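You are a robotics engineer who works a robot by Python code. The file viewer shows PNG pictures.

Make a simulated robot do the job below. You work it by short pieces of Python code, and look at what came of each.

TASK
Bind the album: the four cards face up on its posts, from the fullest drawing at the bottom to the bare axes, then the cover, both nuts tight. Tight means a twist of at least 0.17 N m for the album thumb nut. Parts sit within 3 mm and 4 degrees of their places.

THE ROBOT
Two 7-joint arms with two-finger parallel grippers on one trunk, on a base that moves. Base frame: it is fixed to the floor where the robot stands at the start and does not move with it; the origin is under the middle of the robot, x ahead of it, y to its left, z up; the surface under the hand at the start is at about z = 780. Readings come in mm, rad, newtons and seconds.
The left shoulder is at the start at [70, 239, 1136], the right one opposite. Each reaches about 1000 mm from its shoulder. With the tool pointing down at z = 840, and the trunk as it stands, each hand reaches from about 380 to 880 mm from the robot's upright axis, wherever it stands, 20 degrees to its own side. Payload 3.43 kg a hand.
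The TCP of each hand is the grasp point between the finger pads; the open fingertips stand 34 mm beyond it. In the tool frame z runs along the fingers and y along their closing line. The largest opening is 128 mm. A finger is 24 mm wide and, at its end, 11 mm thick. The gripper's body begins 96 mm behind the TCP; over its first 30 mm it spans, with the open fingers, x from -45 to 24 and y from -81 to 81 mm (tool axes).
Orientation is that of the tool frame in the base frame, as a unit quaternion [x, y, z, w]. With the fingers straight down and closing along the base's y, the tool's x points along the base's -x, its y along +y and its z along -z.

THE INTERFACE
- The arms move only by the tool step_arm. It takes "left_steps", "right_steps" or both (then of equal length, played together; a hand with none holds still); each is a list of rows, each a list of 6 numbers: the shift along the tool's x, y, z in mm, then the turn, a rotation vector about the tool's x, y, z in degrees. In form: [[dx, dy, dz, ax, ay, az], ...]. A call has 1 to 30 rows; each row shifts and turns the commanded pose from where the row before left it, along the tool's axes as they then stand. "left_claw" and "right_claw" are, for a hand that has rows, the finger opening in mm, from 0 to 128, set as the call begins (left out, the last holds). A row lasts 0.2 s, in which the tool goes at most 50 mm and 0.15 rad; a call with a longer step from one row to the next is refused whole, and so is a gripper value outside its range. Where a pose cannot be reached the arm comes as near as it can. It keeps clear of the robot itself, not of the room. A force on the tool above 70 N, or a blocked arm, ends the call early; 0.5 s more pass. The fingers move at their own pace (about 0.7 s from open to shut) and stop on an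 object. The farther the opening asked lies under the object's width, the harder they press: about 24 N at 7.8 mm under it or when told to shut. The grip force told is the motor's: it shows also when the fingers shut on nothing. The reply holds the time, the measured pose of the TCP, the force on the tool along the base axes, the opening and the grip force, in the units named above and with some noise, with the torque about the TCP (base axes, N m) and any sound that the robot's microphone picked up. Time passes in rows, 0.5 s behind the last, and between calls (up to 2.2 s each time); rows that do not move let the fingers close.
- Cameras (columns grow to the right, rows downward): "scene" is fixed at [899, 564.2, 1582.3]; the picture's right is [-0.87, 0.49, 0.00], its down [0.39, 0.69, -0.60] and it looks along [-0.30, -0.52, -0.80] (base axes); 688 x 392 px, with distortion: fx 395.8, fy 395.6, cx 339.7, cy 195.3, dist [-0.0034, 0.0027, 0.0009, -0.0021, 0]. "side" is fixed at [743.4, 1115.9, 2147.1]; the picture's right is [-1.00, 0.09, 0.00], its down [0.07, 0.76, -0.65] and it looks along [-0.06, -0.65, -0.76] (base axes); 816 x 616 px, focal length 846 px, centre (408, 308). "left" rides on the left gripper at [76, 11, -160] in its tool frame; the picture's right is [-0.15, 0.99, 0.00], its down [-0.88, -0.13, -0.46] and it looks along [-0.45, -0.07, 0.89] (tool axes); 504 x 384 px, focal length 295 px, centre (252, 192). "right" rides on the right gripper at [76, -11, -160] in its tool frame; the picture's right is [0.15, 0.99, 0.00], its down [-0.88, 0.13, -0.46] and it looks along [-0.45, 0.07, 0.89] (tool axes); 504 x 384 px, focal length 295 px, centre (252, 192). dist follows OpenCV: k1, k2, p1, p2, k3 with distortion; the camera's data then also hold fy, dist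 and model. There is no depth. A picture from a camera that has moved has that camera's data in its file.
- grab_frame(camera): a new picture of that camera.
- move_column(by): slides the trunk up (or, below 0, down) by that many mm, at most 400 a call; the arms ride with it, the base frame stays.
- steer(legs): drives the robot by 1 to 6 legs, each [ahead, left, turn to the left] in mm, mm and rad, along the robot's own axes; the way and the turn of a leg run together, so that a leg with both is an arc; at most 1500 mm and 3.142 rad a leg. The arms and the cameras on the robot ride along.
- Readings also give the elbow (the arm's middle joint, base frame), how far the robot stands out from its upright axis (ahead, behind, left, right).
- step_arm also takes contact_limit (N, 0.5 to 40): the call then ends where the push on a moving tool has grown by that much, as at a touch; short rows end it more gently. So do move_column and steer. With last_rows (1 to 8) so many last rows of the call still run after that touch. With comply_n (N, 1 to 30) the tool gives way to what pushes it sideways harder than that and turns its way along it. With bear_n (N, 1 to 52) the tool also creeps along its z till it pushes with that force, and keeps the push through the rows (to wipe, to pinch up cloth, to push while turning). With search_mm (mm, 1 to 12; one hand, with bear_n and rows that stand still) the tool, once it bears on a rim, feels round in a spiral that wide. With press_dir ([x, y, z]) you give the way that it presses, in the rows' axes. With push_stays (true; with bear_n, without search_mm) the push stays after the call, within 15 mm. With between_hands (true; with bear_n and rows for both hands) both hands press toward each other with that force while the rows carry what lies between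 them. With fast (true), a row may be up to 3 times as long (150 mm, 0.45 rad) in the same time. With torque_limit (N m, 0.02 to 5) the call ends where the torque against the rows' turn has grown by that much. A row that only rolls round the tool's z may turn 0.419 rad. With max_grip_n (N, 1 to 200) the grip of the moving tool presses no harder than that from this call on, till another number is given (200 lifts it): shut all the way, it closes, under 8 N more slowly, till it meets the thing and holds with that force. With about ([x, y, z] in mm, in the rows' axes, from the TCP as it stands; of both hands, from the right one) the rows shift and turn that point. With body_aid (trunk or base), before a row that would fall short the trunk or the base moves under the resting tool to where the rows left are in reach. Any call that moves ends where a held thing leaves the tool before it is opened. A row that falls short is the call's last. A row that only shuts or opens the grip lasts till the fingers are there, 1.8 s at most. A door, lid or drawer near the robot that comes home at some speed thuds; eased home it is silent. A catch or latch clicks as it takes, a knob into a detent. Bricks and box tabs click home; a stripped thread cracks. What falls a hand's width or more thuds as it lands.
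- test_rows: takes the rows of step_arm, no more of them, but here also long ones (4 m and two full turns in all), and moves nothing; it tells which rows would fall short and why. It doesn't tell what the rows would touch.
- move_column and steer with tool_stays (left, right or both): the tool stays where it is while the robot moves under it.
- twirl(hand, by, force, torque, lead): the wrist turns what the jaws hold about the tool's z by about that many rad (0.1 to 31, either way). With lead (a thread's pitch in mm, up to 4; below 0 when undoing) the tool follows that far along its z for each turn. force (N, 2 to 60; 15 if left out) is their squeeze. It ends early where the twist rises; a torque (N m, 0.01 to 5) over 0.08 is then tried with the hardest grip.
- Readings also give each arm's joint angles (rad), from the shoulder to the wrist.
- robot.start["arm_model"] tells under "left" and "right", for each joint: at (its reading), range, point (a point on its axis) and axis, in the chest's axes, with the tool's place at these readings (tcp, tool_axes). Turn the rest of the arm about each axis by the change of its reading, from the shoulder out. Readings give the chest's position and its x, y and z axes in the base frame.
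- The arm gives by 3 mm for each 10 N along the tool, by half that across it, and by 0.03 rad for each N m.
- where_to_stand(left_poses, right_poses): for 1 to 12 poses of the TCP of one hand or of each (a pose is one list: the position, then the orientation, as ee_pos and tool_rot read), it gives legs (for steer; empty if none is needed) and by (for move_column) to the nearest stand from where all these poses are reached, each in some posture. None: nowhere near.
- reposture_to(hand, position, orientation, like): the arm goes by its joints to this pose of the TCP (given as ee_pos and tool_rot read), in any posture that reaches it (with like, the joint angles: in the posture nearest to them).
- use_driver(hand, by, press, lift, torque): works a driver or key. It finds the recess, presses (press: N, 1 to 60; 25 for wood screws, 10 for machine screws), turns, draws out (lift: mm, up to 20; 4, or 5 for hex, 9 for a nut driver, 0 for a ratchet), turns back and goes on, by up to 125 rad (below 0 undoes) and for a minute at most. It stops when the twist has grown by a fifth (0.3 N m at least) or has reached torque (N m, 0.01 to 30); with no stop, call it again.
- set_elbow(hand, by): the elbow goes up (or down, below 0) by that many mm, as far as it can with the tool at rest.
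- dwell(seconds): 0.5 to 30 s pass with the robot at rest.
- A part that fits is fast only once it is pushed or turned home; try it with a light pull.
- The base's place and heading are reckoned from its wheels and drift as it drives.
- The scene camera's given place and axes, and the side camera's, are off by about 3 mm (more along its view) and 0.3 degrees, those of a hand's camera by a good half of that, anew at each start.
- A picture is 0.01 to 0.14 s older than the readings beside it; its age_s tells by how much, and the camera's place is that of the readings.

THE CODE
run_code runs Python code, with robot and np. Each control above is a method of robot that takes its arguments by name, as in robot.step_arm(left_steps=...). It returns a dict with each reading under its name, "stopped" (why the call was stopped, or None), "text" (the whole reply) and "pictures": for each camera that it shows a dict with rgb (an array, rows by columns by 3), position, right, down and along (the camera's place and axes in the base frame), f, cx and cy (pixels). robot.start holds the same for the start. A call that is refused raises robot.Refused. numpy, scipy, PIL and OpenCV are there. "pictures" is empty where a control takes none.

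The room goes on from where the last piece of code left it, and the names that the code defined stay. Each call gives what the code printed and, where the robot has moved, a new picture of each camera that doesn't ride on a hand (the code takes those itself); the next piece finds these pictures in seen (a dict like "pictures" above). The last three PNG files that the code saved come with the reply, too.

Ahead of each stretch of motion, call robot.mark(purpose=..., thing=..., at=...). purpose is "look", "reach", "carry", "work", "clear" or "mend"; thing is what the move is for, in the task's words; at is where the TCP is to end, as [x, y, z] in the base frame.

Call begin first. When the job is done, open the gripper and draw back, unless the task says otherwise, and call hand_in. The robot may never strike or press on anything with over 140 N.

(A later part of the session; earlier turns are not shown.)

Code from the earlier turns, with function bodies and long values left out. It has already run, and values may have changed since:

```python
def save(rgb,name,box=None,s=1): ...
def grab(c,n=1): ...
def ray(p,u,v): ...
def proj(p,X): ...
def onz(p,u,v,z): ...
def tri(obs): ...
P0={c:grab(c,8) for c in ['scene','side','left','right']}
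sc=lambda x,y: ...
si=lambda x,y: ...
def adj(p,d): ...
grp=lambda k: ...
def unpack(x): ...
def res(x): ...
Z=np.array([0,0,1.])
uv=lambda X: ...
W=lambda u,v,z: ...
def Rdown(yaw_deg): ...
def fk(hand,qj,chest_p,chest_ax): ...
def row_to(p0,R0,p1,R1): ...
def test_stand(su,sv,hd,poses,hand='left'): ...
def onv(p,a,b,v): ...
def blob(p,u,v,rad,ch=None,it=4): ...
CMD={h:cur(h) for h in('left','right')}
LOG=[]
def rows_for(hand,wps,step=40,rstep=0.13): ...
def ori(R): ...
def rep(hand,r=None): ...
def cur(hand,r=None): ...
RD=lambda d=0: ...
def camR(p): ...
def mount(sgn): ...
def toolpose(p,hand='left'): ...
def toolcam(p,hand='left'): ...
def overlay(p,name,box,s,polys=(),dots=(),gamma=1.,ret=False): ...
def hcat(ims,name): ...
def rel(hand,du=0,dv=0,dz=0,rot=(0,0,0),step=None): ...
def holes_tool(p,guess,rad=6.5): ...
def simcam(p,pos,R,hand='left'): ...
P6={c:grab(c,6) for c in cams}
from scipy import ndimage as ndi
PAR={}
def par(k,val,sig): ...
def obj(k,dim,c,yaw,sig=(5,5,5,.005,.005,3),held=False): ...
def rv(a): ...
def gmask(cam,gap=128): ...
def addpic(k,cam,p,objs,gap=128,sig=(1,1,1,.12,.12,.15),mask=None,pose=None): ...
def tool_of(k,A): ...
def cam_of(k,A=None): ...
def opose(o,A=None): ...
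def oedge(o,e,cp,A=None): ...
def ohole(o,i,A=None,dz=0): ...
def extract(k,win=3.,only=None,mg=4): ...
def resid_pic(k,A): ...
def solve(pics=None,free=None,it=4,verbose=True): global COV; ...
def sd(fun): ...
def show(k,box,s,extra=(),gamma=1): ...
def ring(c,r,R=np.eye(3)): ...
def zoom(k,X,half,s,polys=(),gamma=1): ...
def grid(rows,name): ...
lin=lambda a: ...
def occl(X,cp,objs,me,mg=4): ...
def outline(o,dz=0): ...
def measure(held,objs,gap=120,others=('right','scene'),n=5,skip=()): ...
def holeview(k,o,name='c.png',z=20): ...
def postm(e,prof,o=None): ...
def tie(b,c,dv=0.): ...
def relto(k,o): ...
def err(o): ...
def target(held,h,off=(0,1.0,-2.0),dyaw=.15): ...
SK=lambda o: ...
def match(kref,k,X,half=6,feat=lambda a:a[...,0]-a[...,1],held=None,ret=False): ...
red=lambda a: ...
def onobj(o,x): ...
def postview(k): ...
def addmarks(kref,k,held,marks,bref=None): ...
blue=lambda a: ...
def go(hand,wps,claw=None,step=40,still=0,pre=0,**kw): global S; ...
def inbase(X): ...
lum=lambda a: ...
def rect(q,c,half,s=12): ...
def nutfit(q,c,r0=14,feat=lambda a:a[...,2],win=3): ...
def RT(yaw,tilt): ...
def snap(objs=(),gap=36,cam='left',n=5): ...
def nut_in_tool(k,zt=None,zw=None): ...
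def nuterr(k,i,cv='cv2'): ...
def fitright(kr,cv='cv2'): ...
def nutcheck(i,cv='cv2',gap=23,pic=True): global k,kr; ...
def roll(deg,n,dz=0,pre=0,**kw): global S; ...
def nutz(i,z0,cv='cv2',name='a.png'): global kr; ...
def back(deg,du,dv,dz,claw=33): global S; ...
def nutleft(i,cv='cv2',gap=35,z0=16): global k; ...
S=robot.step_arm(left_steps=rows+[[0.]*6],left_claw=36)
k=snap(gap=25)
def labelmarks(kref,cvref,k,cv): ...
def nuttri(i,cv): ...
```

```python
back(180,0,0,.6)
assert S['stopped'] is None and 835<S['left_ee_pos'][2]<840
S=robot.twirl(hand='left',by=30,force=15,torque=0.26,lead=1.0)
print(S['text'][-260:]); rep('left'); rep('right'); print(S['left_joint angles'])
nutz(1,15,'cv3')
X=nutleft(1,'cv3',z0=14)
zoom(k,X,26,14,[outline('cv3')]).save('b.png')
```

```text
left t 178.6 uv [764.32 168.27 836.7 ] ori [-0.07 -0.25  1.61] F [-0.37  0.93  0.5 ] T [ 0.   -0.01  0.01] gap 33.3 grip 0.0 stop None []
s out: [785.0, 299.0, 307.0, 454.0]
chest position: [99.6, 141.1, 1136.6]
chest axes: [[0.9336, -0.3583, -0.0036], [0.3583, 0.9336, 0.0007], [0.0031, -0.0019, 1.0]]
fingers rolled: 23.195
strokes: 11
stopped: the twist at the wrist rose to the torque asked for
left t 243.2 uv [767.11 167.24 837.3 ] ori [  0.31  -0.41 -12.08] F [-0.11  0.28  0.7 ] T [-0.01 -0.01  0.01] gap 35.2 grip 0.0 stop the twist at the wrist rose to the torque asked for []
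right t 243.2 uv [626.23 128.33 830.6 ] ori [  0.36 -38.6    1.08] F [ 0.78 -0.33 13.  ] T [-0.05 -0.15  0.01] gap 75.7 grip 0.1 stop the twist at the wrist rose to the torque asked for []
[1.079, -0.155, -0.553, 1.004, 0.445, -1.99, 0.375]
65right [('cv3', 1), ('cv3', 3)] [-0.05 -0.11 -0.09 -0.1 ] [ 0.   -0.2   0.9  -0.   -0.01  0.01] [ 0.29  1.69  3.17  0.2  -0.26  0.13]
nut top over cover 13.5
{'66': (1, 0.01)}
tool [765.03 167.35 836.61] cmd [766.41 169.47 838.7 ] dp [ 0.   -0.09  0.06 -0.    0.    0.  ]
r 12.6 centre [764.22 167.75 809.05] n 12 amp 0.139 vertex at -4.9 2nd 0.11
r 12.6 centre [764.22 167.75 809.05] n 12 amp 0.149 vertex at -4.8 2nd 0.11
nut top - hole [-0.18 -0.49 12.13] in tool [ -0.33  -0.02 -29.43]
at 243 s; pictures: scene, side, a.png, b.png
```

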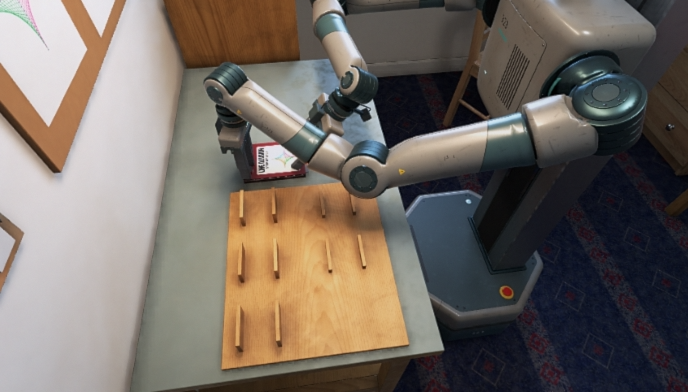

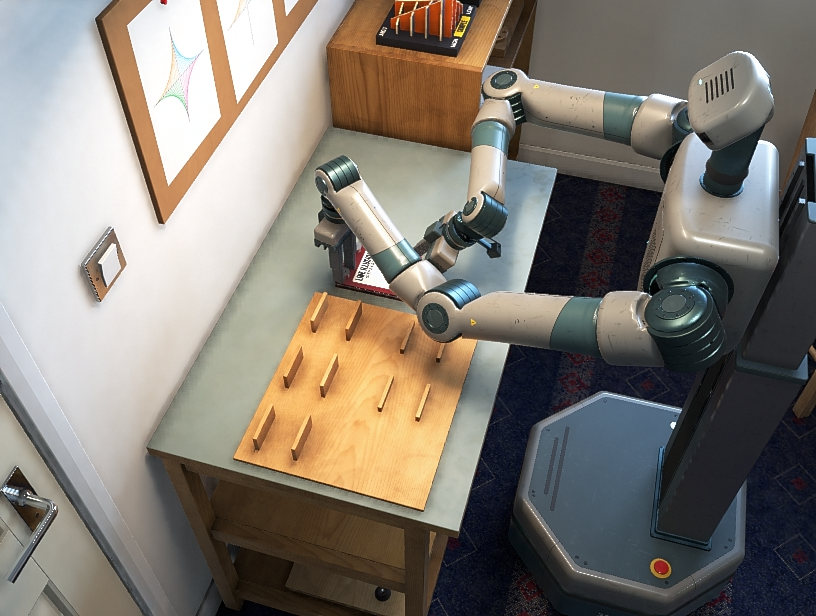

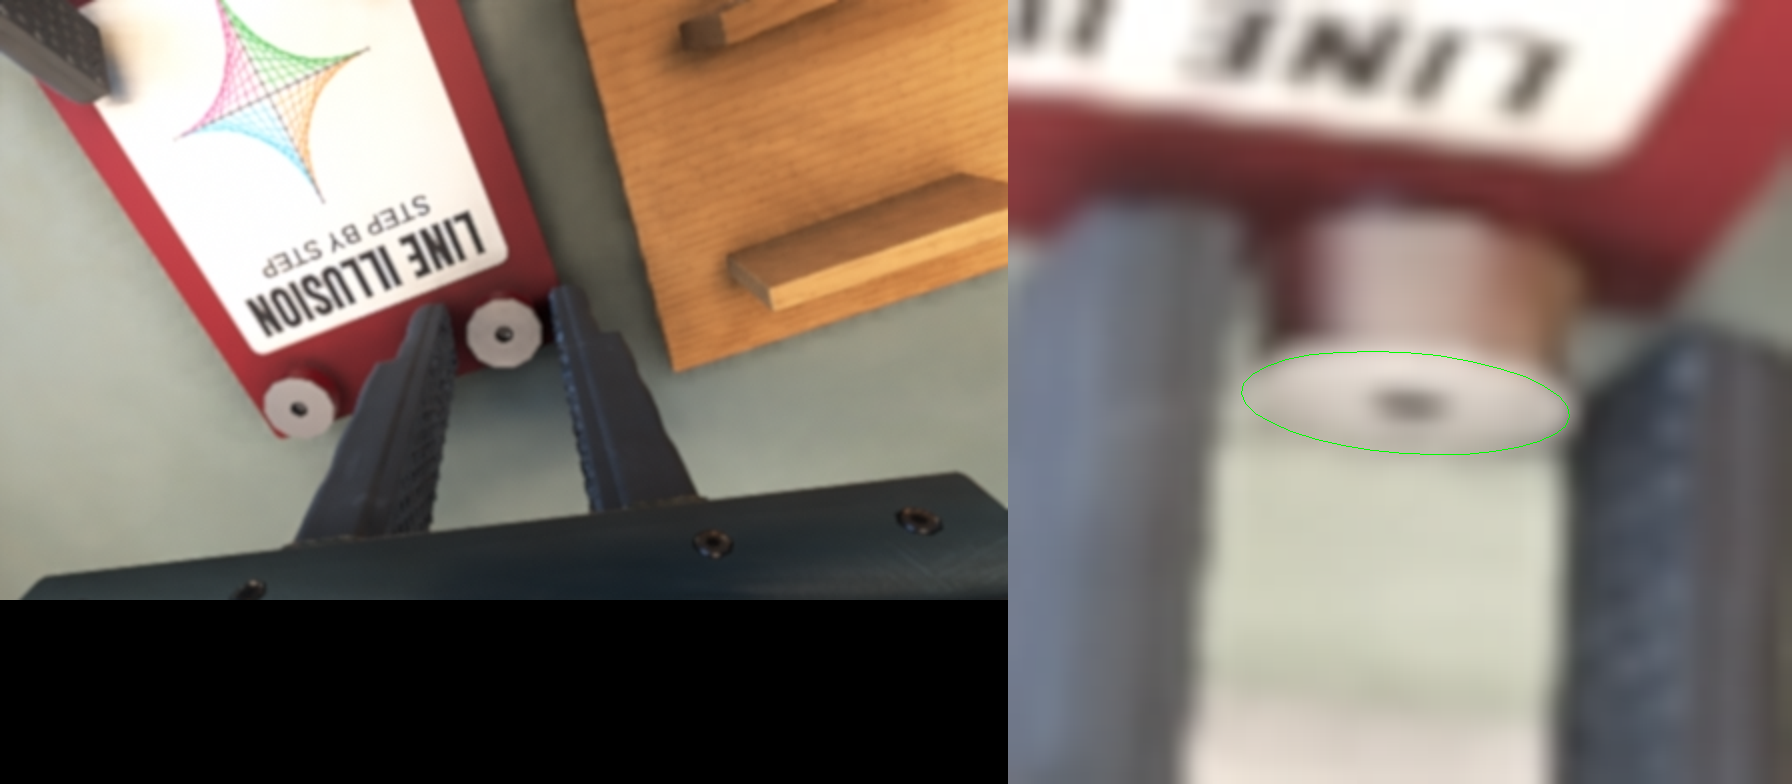

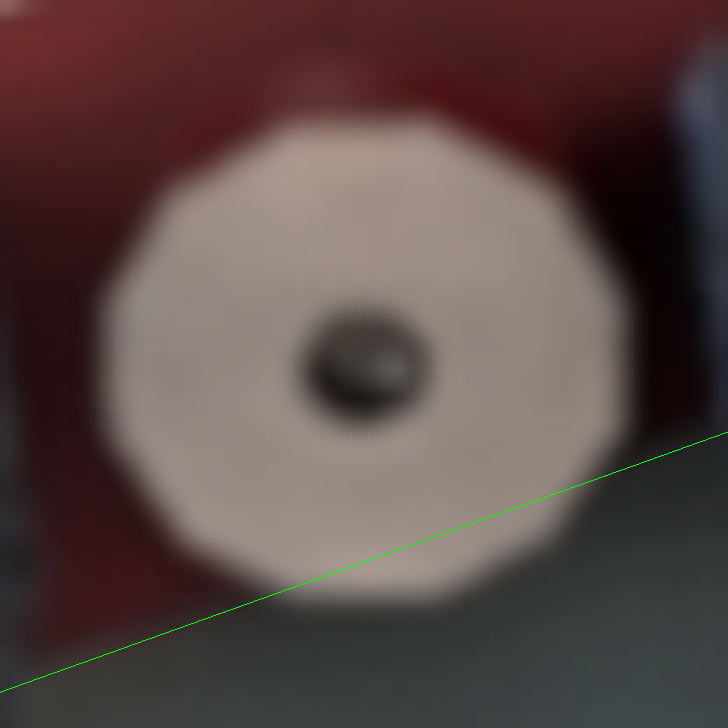

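```python
CMD['left']=(cur('left')[0]+W(0,1,-1.5),cur('left')[1]); CMD['right']=(cur('right')[0]+[0,0,-2],cur('right')[1])
robot.mark(purpose="clear",thing="album",at=list(map(float,W(680,330,990))))
def go2(LW,RW_,**kw):
    global S
    lr,le=rows_for('left',LW); rr,re_=rows_for('right',RW_); n=max(len(lr),len(rr)); lr+=[[0.]*6]*(n-len(lr)); rr+=[[0.]*6]*(n-len(rr))
    t=robot.test_rows(left_steps=lr,right_steps=rr)['text']; print(t); assert 'every row' in t
    S=robot.step_arm(left_steps=lr,right_steps=rr,**kw); CMD['left'],CMD['right']=le,re_; rep('left'); rep('right')
go2([rel('left',0,0,14,step=14),rel('left',0,2,48,step=34)],[rel('right',0,0,10,step=10),rel('right',-3,0,24,step=20)])
assert S['stopped'] is None
kr=snap(['cv4'],76,'right')
go2([(W(755,182,915),RD(-10),36),(W(680,330,990),RD(0),42)],[(W(600,112,885),RT(1,34)),(W(540,50,970),RT(1,20),36)],left_claw=128,right_claw=128)
obj('cv4','d_cov',PAR['o_cv3'][:3],PAR['o_cv3'][5],(2,2,.3,.1,.1,1)); fitright(kr,'cv4'); qr=cam_of(kr)
L=ndi.gaussian_laplace(qr['rgb'].mean(2),1.2)
for i in(0,1):
    zs=np.arange(11,18,.1); x=proj(qr,ohole('cv4',i)+zs[:,None]*Z); print('nut',i,'top over cover',zs[np.argmax(ndi.map_coordinates(L,[x[:,1]-.5,x[:,0]-.5],order=3))])
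print(PAR['o_cv4'],PAR['o_base'])
overlay(qr,'a.png',(130,50,380,230),5.5)
PF={c:grab(c,5) for c in('scene','side')}
hcat([overlay(PF['scene'],'',(225,125,330,205),9,ret=True),overlay(PF['side'],'',(320,225,440,315),8,ret=True)],'b.png')
print([l[2]['text'] for l in LOG if 'sound' in l[2]['text'] or 'heard' in l[2]['text']])
```

```text
every row is in reach
left t 244.8 uv [764.92 170.78 881.8 ] ori [  0.31  -0.41 -12.08] F [ 0.24 -0.33 -0.3 ] T [0.01 0.01 0.01] gap 35.2 grip 0.0 stop None []
right t 244.8 uv [624.69 127.6  849.1 ] ori [  0.46 -37.81   1.14] F [0.41 0.06 0.1 ] T [ 0.03  0.01 -0.01] gap 75.8 grip 0.0 stop None []
every row is in reach
left t 246.6 uv [680.43 330.78 988.2 ] ori [-0.29 -0.29 -0.26] F [ 0.2  0.3 -0.5] T [0.02 0.03 0.02] gap 127.8 grip 0.0 stop None []
right t 246.6 uv [540.28  48.2  967.4 ] ori [  0.37 -19.4    1.53] F [ 0.67 -0.05  0.1 ] T [0.05 0.01 0.01] gap 128.1 grip 0.0 stop None []
67right [('cv4', 0), ('cv4', 1), ('cv4', 3)] [-0.02 -0.13 -0.01  0.03  0.03 -0.02] [ 0.21 -0.08  0.42  0.   -0.02 -0.  ] [ 0.25  1.68  3.16  0.2  -0.26  0.13]
nut 0 top over cover 14.099999999999989
nut 1 top over cover 14.099999999999989
[699.83 127.32 795.04  -0.     0.01   0.83] [699.81 127.82 783.3    0.     0.     1.38]
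[]
at 247 s; pictures: scene, side, a.png, b.png
```

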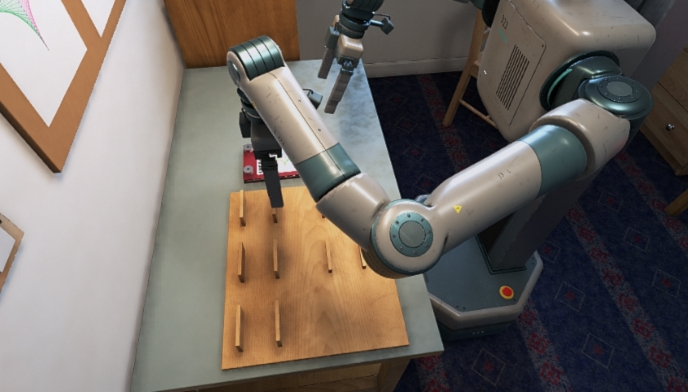

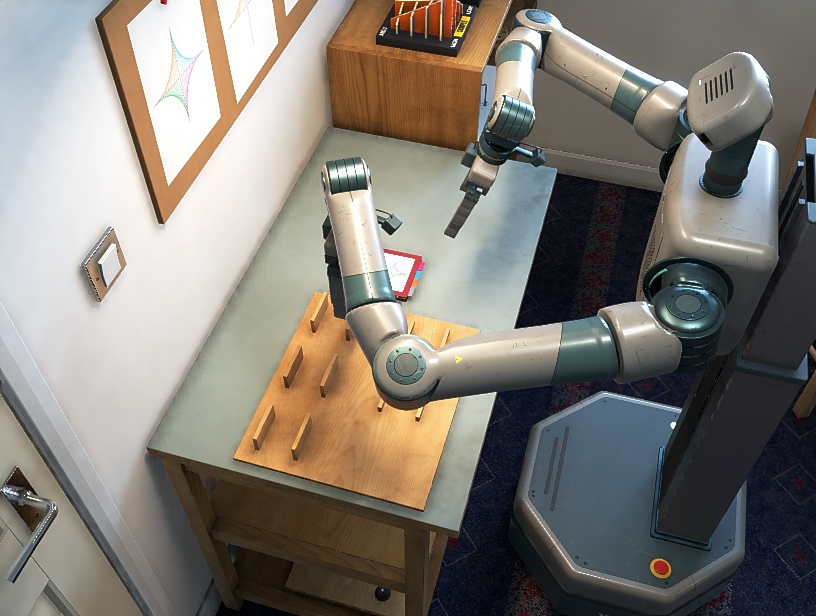

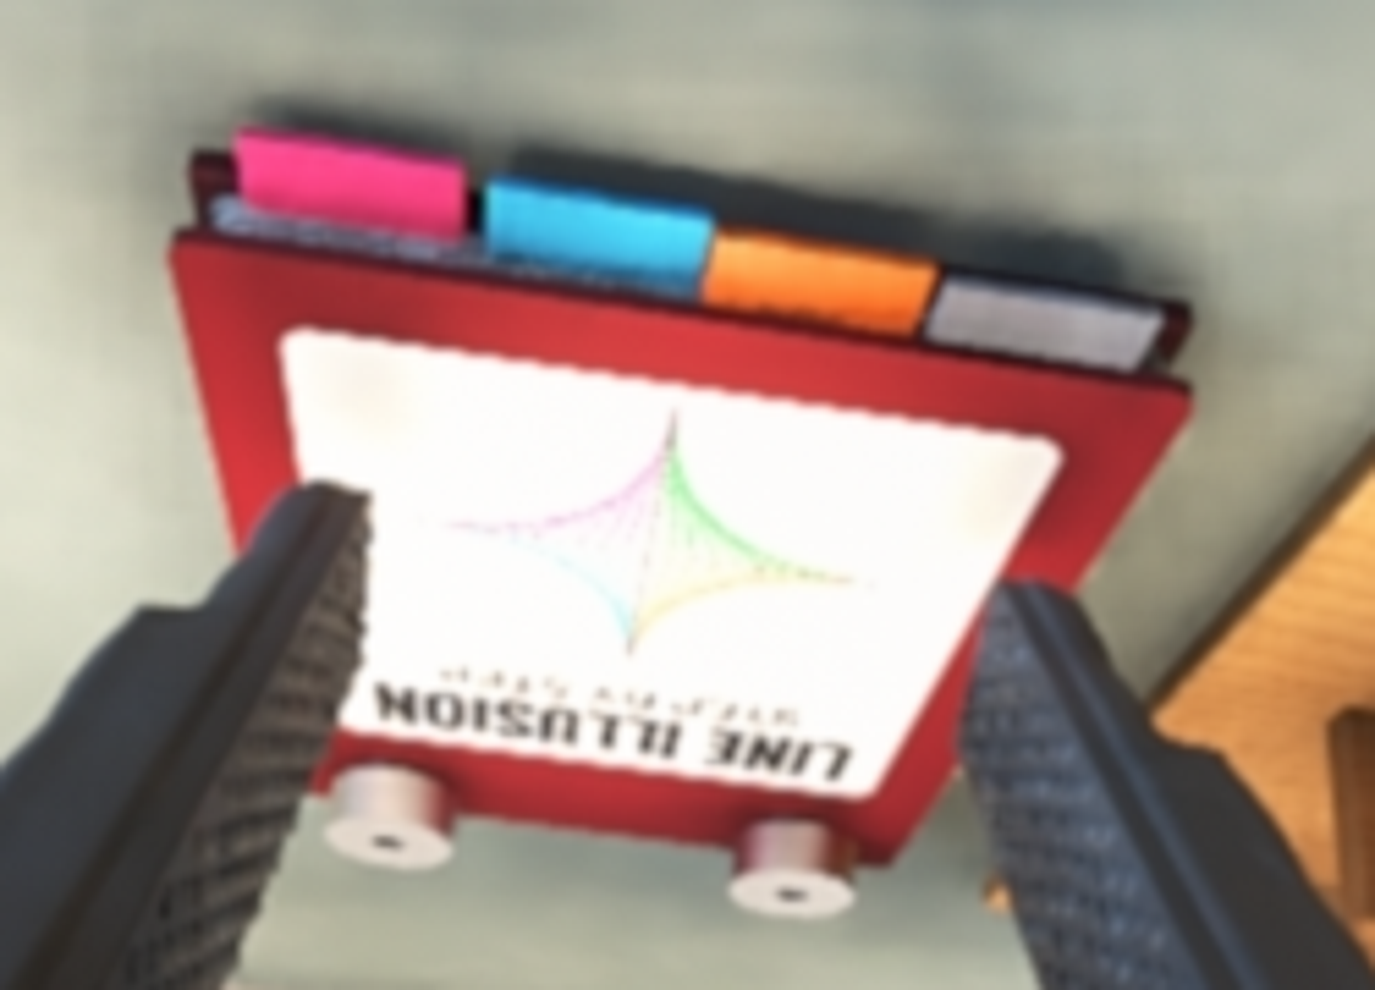

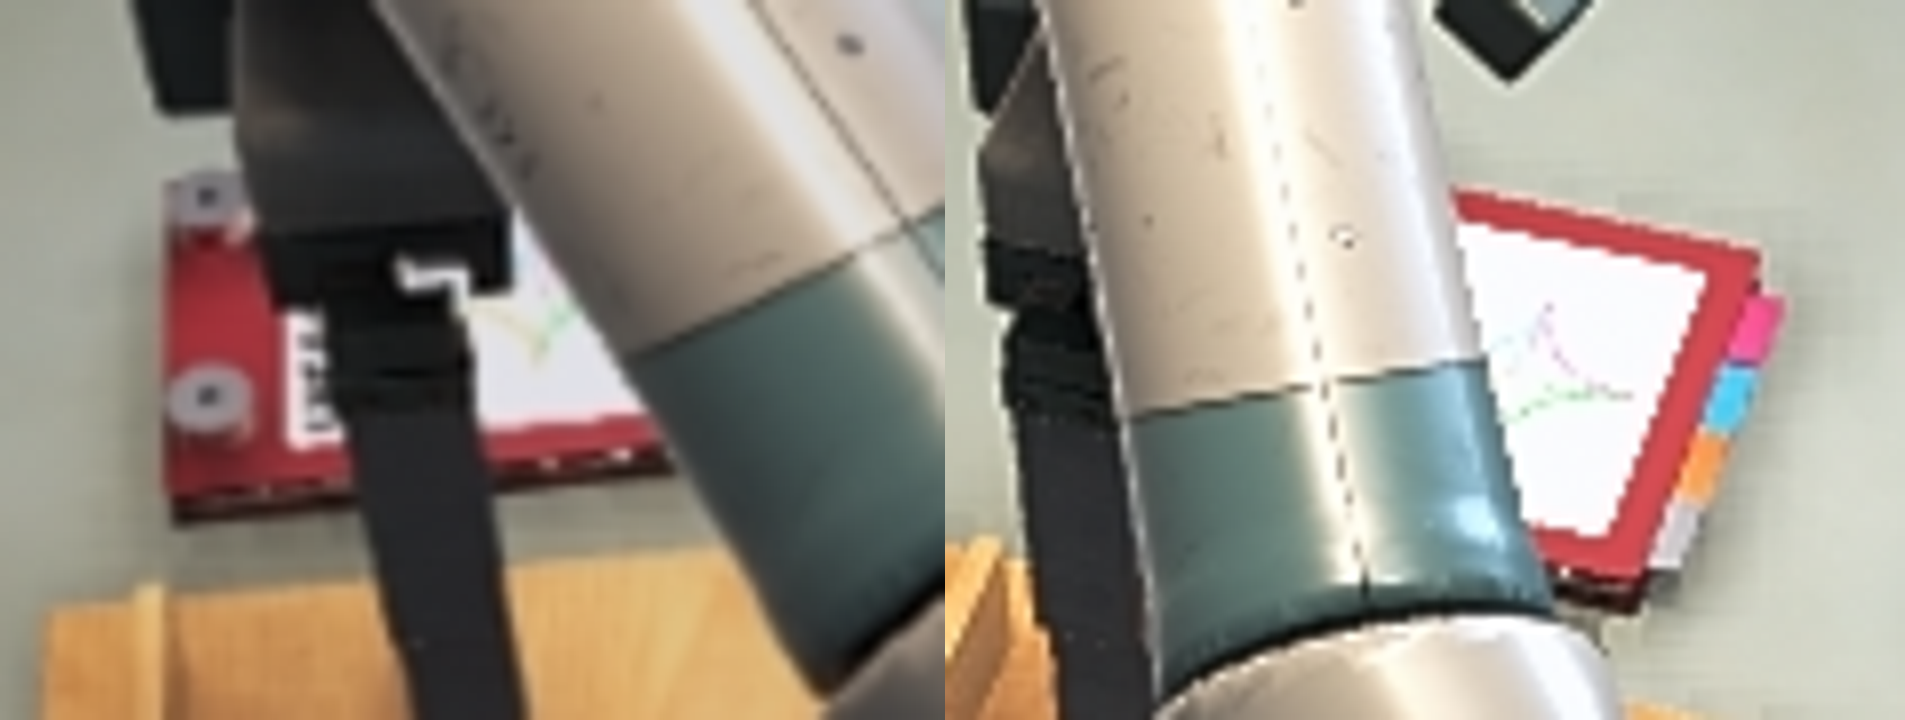

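```python
hcat([overlay(p,'',(320,0,560,180),3,ret=True) for p in(P0['side'],P6['side'],PF['side'])],'a.png')
hcat([overlay(grab(c,4),'',(0,0,504,300),2,ret=True) for c in('left','right')],'b.png')
```

```text
at 247 s; pictures: none, as the robot has not moved
```

View /workdir/runs/start0/a.png

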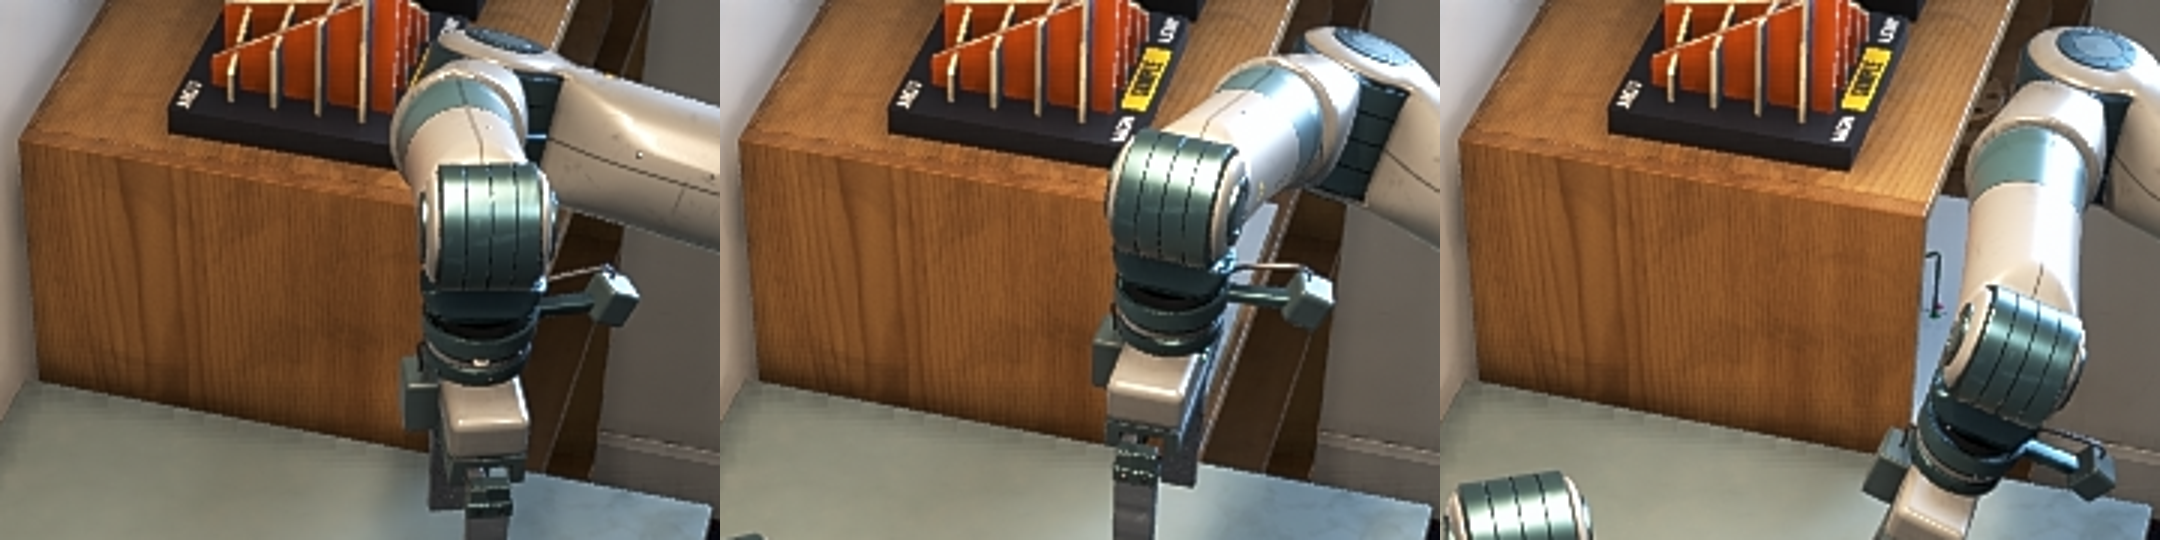

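View /workdir/runs/start0/b.png

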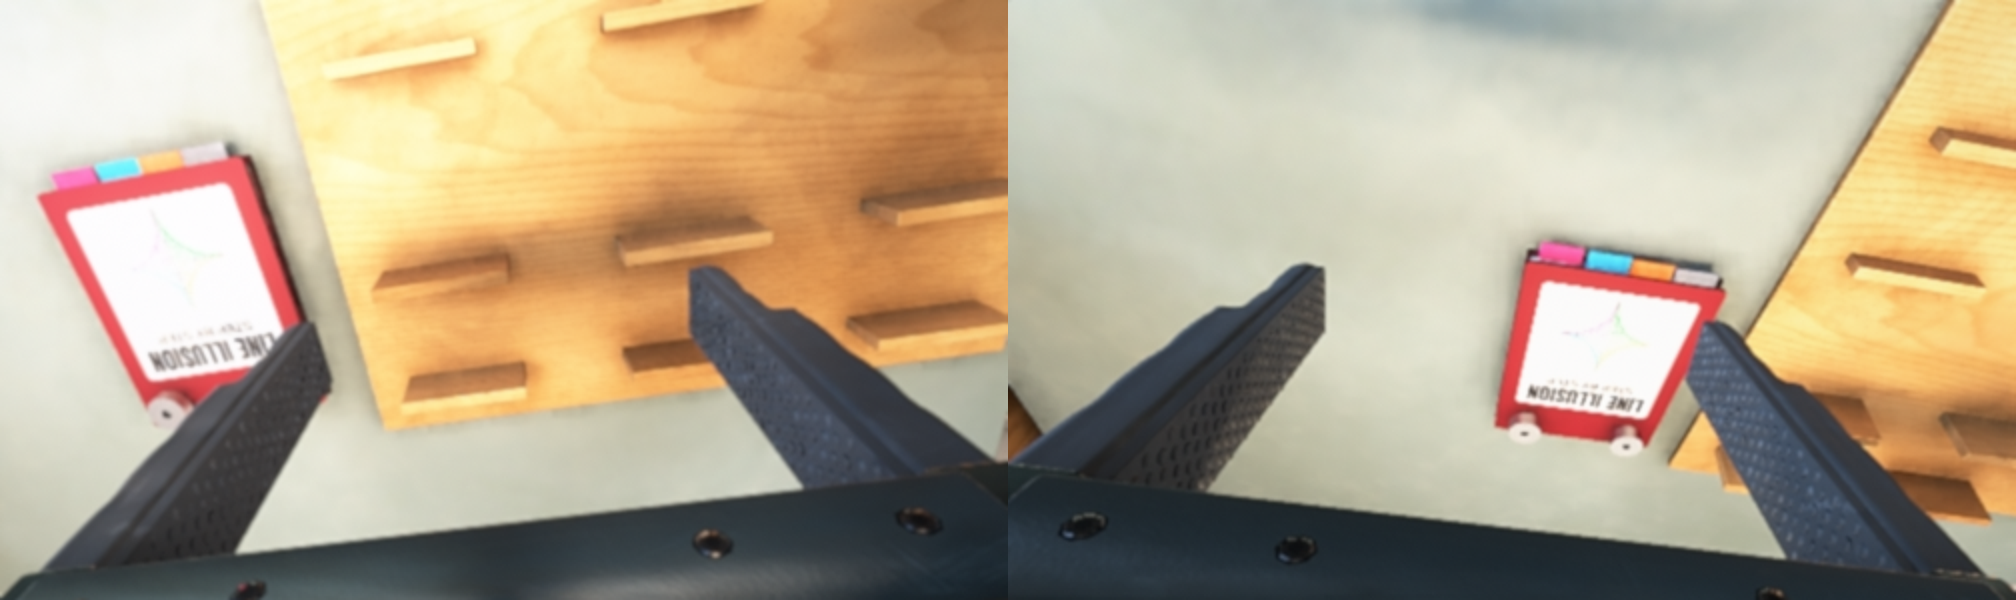

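Request:
hand_in()

```text
Handed in.
```

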